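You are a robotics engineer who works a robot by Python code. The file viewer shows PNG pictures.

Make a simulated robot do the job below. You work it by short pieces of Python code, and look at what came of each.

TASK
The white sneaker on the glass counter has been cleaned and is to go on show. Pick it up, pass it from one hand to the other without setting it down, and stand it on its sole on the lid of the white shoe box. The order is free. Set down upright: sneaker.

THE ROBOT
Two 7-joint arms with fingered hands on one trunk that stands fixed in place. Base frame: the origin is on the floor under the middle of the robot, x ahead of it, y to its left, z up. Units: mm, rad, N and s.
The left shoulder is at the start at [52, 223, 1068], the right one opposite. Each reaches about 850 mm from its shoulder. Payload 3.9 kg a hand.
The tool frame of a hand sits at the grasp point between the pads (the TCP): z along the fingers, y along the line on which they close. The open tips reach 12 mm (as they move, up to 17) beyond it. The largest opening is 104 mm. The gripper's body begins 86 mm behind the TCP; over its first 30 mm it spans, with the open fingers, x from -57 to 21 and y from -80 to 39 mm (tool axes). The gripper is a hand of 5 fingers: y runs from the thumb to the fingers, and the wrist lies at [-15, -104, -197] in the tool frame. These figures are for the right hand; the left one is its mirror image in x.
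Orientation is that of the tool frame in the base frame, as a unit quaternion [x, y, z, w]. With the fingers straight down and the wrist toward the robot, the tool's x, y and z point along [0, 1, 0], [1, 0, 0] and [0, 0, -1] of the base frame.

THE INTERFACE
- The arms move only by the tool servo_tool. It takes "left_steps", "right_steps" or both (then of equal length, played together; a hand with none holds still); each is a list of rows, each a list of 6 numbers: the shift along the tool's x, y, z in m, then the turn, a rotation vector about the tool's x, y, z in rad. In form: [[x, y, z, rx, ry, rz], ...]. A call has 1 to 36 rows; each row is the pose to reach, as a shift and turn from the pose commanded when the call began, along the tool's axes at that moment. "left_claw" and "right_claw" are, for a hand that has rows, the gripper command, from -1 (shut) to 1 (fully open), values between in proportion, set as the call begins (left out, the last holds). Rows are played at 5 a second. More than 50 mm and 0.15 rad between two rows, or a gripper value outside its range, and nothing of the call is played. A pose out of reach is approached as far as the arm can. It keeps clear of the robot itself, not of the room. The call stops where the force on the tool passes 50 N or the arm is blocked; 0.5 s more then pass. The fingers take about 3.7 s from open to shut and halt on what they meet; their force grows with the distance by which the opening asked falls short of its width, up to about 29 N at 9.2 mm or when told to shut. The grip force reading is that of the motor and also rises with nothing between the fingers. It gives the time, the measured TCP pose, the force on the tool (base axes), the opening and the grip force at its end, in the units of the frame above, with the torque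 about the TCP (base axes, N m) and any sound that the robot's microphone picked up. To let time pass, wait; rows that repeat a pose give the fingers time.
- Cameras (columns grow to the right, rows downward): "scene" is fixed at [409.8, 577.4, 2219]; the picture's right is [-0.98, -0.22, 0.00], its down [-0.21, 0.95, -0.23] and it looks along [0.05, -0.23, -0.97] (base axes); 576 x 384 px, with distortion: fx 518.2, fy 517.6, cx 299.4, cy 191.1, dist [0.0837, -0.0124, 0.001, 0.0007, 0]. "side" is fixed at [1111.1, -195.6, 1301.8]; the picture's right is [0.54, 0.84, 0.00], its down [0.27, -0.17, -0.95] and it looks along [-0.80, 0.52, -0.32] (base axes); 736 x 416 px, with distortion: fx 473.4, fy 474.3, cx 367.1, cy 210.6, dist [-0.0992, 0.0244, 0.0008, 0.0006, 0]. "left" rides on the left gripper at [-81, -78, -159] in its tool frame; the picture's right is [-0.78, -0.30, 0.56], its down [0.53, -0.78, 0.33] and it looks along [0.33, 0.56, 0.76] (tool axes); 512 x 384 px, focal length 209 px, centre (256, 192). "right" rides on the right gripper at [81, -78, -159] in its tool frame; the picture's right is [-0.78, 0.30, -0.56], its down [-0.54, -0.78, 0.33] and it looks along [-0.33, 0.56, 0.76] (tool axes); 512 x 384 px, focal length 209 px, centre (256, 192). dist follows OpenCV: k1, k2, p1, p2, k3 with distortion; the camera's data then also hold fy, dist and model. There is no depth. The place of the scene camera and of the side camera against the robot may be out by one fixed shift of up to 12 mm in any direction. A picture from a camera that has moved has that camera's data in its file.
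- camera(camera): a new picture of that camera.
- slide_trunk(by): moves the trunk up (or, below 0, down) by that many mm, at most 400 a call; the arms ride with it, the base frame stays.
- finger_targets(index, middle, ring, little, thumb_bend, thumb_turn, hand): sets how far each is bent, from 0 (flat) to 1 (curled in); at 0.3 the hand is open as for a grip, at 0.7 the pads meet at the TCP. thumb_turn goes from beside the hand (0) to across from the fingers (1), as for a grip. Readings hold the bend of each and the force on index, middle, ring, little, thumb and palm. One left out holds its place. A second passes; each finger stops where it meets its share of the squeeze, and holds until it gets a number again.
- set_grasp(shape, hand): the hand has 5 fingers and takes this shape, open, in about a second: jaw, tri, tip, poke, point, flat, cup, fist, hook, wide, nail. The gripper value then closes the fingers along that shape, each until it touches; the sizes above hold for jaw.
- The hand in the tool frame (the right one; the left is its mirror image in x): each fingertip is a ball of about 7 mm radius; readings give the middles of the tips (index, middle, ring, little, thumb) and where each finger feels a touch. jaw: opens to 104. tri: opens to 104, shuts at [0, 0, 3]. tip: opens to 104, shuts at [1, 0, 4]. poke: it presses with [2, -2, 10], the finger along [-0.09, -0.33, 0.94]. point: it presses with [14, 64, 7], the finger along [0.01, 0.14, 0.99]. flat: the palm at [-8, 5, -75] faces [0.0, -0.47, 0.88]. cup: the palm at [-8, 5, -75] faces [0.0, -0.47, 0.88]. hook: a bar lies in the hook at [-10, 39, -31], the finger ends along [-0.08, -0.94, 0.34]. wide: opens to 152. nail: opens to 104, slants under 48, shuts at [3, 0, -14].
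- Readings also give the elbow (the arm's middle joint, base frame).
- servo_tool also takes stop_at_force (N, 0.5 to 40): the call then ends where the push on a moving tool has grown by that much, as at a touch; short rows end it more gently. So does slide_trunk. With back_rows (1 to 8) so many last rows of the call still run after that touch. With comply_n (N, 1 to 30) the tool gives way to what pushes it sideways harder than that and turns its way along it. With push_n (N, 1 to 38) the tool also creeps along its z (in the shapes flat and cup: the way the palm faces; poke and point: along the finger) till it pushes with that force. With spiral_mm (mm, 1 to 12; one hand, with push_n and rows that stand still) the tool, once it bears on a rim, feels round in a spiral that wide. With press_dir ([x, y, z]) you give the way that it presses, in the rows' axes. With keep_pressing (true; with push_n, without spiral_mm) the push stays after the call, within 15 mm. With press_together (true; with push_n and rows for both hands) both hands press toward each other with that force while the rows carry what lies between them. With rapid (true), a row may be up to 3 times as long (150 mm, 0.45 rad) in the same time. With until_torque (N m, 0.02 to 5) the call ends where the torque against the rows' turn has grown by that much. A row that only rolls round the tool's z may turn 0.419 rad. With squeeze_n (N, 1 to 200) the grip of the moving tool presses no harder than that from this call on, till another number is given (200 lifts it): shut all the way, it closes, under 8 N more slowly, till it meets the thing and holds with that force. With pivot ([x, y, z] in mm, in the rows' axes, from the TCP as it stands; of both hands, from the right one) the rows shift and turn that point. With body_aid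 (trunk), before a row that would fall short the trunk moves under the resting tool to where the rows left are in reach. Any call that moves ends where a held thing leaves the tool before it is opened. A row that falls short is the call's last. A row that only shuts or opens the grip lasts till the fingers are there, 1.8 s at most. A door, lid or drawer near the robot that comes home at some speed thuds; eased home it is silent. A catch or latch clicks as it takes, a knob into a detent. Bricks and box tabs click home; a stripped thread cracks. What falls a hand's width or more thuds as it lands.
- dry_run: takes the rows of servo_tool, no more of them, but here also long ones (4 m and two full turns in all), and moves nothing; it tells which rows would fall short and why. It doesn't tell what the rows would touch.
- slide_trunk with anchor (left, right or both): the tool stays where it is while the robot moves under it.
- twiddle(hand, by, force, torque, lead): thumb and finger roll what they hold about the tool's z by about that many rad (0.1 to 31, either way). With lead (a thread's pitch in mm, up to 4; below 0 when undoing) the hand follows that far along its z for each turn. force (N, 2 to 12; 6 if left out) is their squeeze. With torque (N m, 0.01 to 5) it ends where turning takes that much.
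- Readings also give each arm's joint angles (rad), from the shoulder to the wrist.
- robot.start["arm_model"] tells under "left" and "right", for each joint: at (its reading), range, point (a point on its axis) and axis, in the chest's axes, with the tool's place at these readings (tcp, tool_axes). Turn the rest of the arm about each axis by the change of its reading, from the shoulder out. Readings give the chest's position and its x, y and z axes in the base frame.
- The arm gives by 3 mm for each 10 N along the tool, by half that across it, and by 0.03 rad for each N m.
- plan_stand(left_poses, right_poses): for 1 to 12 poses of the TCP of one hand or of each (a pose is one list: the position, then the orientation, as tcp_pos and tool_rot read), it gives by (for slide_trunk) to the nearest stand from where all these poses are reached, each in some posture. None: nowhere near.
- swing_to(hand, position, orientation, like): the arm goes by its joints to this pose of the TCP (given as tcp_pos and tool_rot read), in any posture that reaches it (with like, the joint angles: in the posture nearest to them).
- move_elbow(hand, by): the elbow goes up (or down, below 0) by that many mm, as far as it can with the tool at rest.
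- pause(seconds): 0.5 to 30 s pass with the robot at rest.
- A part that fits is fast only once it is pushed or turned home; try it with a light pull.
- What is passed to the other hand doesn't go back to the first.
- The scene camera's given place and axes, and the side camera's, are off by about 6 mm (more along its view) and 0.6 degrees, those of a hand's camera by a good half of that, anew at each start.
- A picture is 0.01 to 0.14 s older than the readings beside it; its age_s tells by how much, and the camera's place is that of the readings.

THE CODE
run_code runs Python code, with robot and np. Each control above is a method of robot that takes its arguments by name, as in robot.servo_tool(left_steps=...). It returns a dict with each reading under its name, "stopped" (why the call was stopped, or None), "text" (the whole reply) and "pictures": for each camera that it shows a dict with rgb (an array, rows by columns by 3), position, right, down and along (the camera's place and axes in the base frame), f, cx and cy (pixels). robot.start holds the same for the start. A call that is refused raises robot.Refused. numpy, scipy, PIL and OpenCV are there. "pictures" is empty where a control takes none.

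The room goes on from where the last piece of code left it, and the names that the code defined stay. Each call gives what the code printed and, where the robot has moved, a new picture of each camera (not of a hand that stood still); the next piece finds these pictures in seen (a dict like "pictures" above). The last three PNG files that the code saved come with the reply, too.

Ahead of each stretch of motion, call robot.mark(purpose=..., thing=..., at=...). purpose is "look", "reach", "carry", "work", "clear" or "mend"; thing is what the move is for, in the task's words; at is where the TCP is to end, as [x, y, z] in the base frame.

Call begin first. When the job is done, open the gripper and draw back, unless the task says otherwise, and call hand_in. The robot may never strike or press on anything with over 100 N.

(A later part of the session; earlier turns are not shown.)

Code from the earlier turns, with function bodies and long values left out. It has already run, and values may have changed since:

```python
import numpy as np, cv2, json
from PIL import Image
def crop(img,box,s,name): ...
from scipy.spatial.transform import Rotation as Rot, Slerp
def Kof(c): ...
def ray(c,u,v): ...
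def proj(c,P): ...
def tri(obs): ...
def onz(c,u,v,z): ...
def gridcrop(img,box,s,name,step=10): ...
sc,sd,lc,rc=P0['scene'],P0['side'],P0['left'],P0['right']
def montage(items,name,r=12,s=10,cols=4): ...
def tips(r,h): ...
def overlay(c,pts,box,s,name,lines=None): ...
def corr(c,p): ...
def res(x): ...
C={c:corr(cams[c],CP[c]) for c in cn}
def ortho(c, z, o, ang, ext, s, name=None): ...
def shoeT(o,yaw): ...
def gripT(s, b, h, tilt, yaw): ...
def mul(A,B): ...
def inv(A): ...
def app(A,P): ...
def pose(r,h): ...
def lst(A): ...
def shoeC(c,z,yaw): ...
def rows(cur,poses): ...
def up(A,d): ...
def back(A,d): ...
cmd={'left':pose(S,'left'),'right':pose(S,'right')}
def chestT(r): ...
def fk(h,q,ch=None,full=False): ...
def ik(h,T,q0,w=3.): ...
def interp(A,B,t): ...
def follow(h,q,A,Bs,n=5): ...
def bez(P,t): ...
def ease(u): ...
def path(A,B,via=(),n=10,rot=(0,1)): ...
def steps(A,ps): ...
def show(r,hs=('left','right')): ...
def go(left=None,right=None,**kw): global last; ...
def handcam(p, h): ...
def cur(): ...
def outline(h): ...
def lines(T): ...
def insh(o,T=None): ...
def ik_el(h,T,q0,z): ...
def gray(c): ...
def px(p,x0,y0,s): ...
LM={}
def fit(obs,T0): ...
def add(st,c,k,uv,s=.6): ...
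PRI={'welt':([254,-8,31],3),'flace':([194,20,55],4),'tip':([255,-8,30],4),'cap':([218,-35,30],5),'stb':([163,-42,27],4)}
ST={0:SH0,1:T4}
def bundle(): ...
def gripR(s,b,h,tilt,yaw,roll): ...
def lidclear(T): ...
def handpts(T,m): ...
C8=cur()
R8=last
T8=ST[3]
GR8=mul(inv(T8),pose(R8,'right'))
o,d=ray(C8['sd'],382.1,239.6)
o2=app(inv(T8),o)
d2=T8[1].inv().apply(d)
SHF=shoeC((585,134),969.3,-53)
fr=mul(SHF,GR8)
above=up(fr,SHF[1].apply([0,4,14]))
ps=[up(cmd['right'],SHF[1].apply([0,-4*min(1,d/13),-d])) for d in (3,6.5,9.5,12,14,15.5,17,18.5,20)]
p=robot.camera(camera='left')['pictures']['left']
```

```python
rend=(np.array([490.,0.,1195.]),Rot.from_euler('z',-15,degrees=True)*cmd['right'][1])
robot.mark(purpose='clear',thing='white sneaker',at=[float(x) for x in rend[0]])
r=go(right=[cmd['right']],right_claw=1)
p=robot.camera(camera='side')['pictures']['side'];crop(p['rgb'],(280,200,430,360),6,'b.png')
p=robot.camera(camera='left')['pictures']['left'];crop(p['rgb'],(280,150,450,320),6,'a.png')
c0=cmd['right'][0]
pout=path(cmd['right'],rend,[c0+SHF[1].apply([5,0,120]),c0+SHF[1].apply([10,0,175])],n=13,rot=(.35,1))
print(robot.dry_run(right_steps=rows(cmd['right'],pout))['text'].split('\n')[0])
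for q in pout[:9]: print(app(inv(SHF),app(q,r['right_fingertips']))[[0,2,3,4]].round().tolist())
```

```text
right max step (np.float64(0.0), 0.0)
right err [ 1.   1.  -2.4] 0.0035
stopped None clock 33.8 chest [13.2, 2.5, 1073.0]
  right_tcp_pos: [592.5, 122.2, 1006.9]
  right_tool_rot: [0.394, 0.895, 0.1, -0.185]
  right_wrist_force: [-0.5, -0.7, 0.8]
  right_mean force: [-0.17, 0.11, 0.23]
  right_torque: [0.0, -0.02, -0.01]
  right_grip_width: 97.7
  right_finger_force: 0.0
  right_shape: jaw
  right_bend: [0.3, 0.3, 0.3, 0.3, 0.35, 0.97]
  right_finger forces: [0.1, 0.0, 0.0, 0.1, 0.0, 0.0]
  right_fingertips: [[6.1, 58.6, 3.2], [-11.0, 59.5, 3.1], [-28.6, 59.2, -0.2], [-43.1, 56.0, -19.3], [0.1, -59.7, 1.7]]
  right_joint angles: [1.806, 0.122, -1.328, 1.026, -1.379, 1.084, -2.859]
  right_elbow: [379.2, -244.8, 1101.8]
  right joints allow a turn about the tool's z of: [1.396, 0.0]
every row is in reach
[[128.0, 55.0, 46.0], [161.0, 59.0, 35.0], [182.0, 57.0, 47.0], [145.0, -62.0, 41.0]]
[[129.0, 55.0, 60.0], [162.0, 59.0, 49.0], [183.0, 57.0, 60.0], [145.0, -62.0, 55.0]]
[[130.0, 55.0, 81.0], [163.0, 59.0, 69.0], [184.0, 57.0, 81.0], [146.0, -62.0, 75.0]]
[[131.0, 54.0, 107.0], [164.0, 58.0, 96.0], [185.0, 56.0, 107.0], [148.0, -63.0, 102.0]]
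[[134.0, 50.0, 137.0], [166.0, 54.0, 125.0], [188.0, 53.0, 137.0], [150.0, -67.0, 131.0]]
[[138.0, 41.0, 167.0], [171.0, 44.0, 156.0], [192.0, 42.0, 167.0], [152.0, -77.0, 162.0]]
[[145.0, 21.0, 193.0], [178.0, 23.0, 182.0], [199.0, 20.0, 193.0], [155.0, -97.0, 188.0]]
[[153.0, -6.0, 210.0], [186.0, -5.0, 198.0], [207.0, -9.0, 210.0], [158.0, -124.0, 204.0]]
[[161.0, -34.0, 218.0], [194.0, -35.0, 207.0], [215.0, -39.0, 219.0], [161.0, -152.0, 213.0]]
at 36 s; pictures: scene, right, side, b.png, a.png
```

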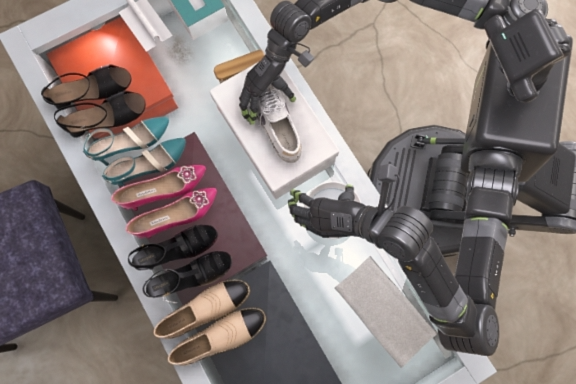

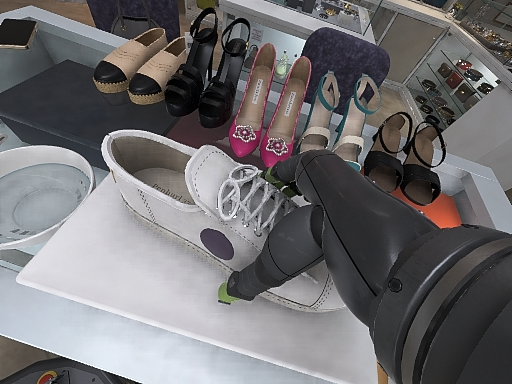

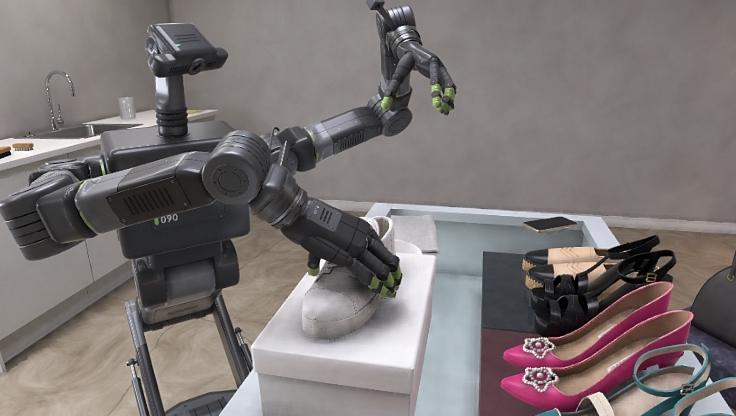

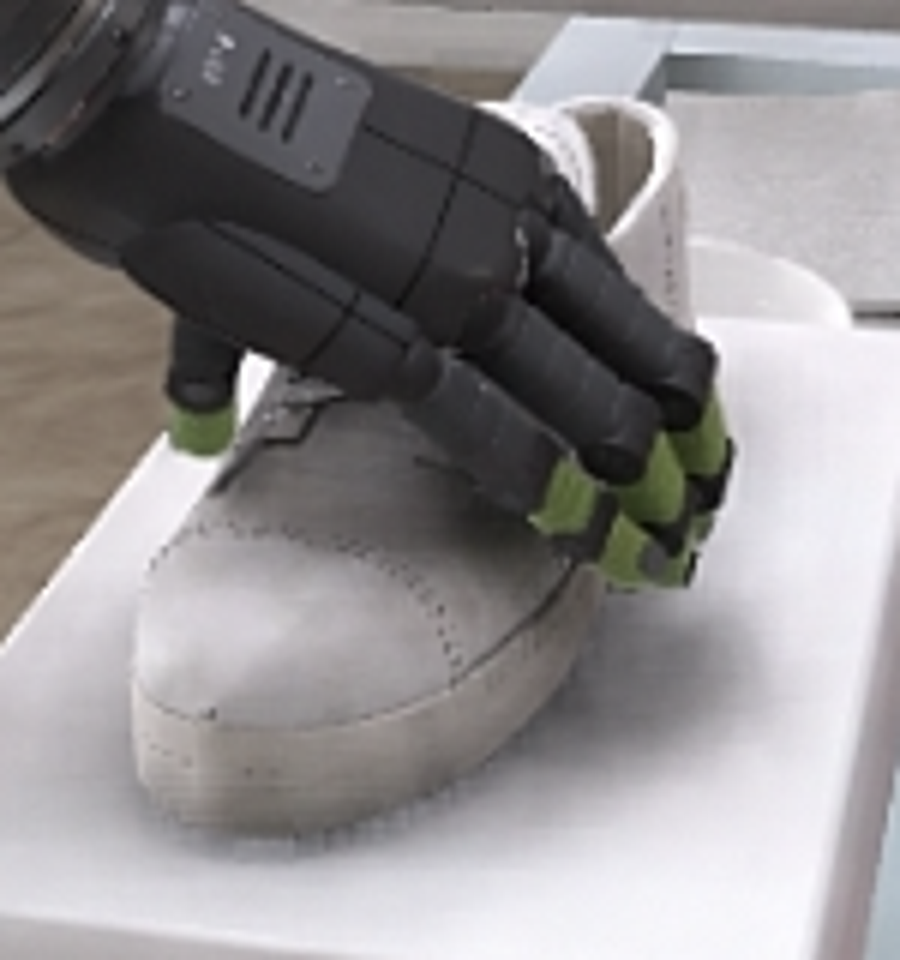

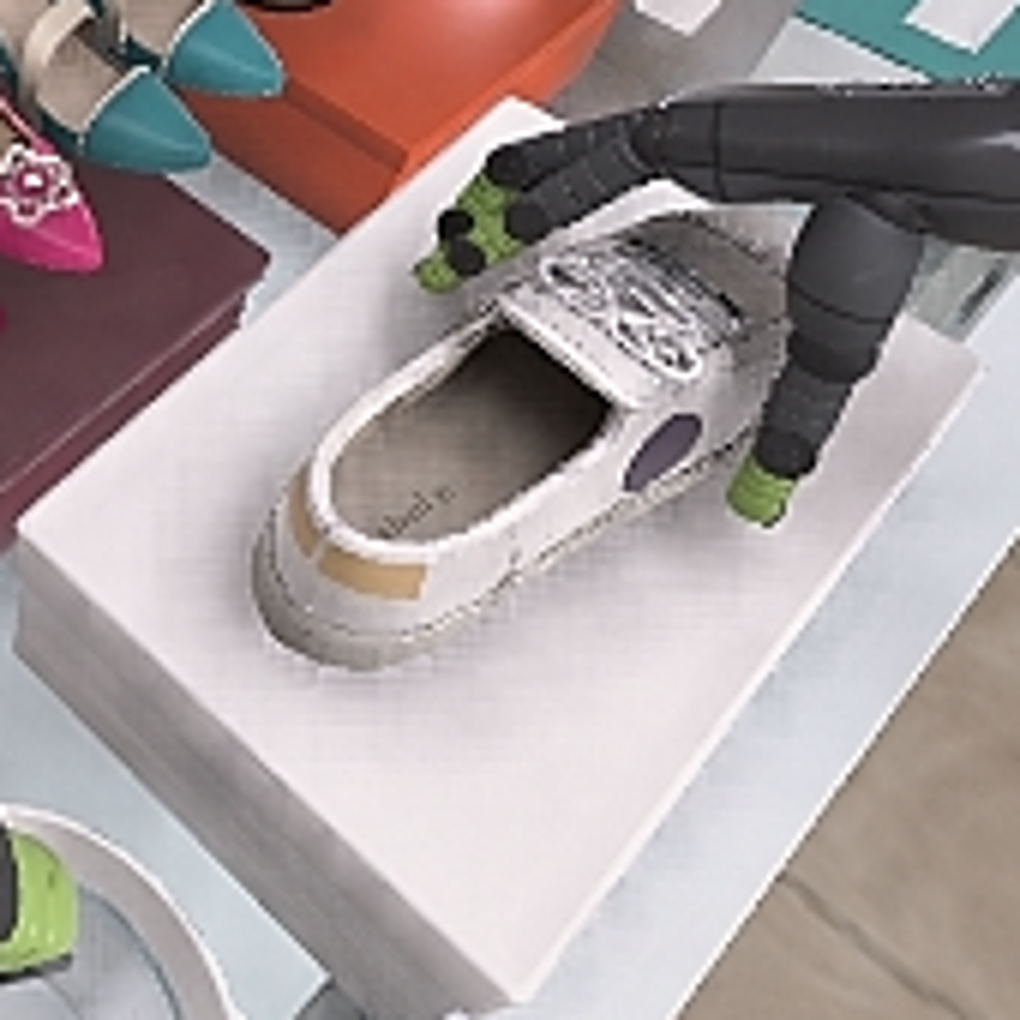

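```python
r=go(right=pout)
a=robot.camera(camera='scene')['pictures']['scene']['rgb'];b=robot.camera(camera='side')['pictures']['side']['rgb']
Image.fromarray(np.hstack([sc['rgb'][:,:460],a[:,:460],cv2.absdiff(a,sc['rgb'])[:,:460]])).save('a.png')
crop(b,(230,180,480,416),4,'b.png')
```

```text
right max step (np.float64(33.1), 0.046)
right err [ 0.7  1.6 -1.5] 0.0045
stopped None clock 40.9 chest [12.3, 1.3, 1073.7]
  right_tcp_pos: [490.7, 1.6, 1193.5]
  right_tool_rot: [0.508, 0.835, 0.124, -0.17]
  right_wrist_force: [-0.3, 0.0, -0.2]
  right_torque: [0.03, -0.06, -0.01]
  right_grip_width: 97.7
  right_finger_force: 0.0
  right_shape: jaw
  right_bend: [0.3, 0.3, 0.3, 0.3, 0.35, 0.97]
  right_finger forces: [0.1, 0.1, 0.0, 0.0, 0.1, 0.0]
  right_fingertips: [[6.1, 58.6, 3.2], [-11.0, 59.5, 3.1], [-28.6, 59.2, -0.2], [-43.1, 56.0, -19.3], [0.1, -59.7, 1.7]]
  right_joint angles: [2.169, 0.494, -1.253, 1.477, -1.319, 1.337, -2.335]
  right_elbow: [317.0, -360.6, 1204.8]
  right joints allow a turn about the tool's z of: [1.745, -0.524]
at 42 s; pictures: scene, right, side, a.png, b.png
```

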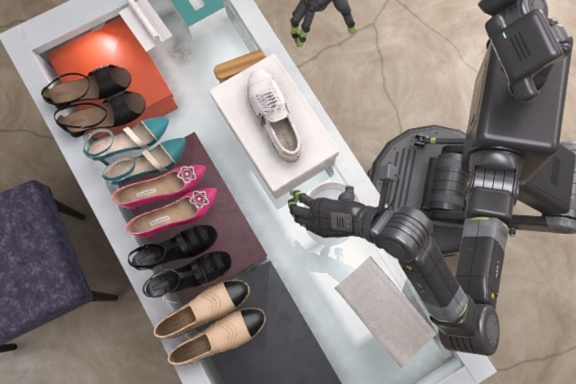

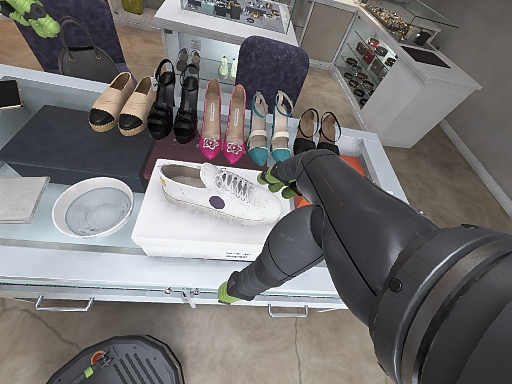

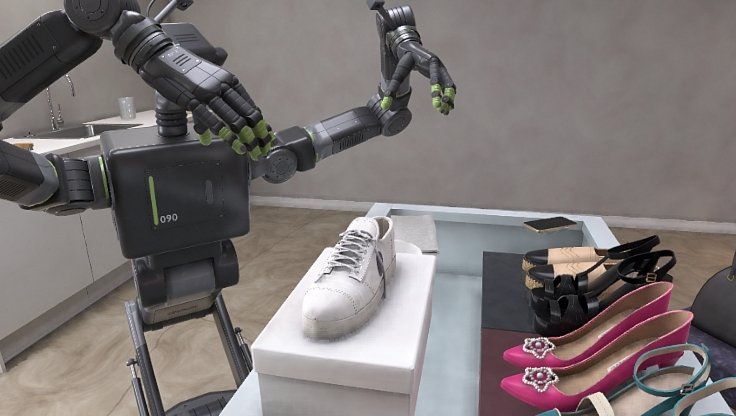

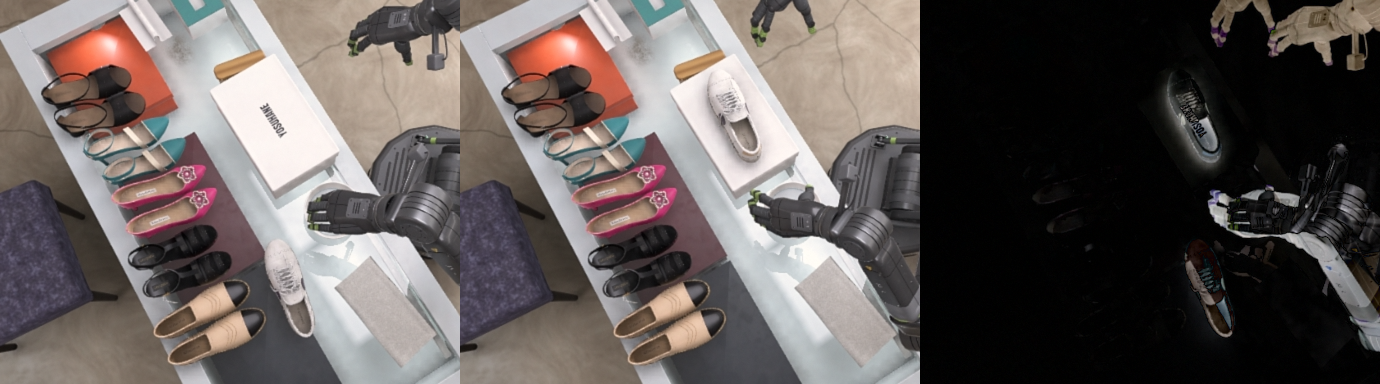

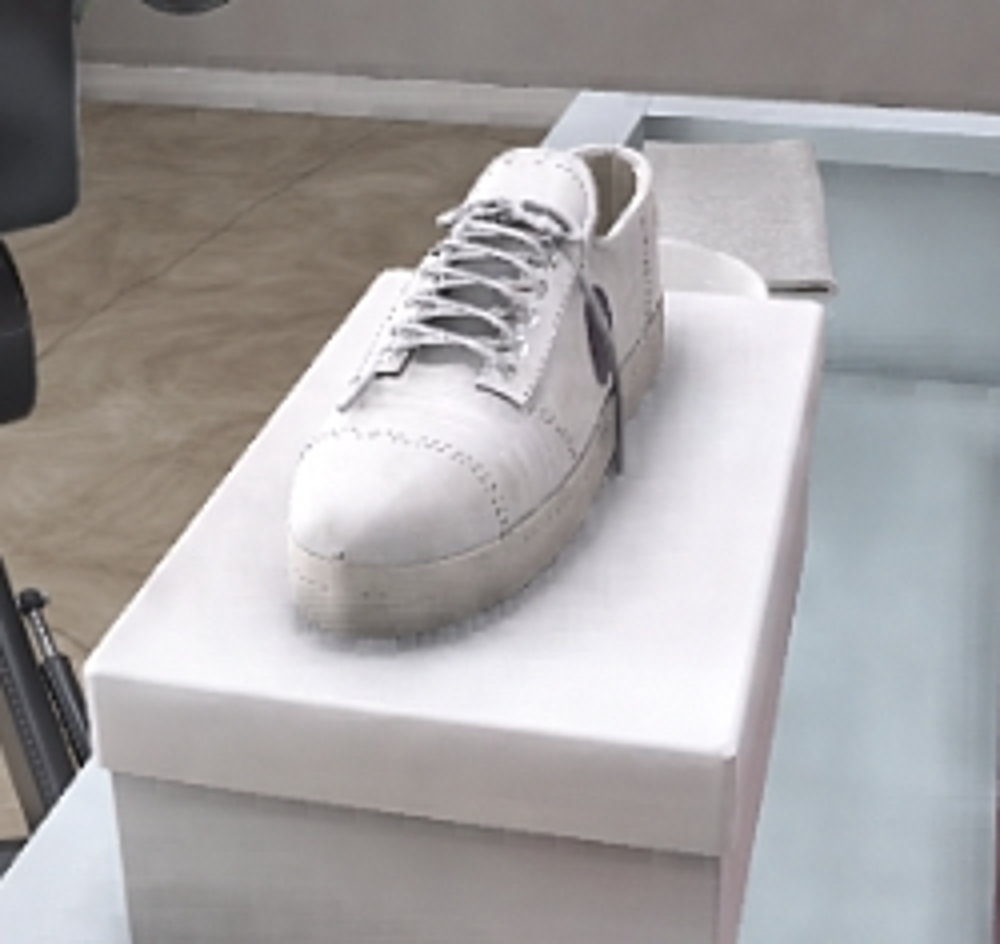

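Request:
hand_in()

```text
Handed in.
```

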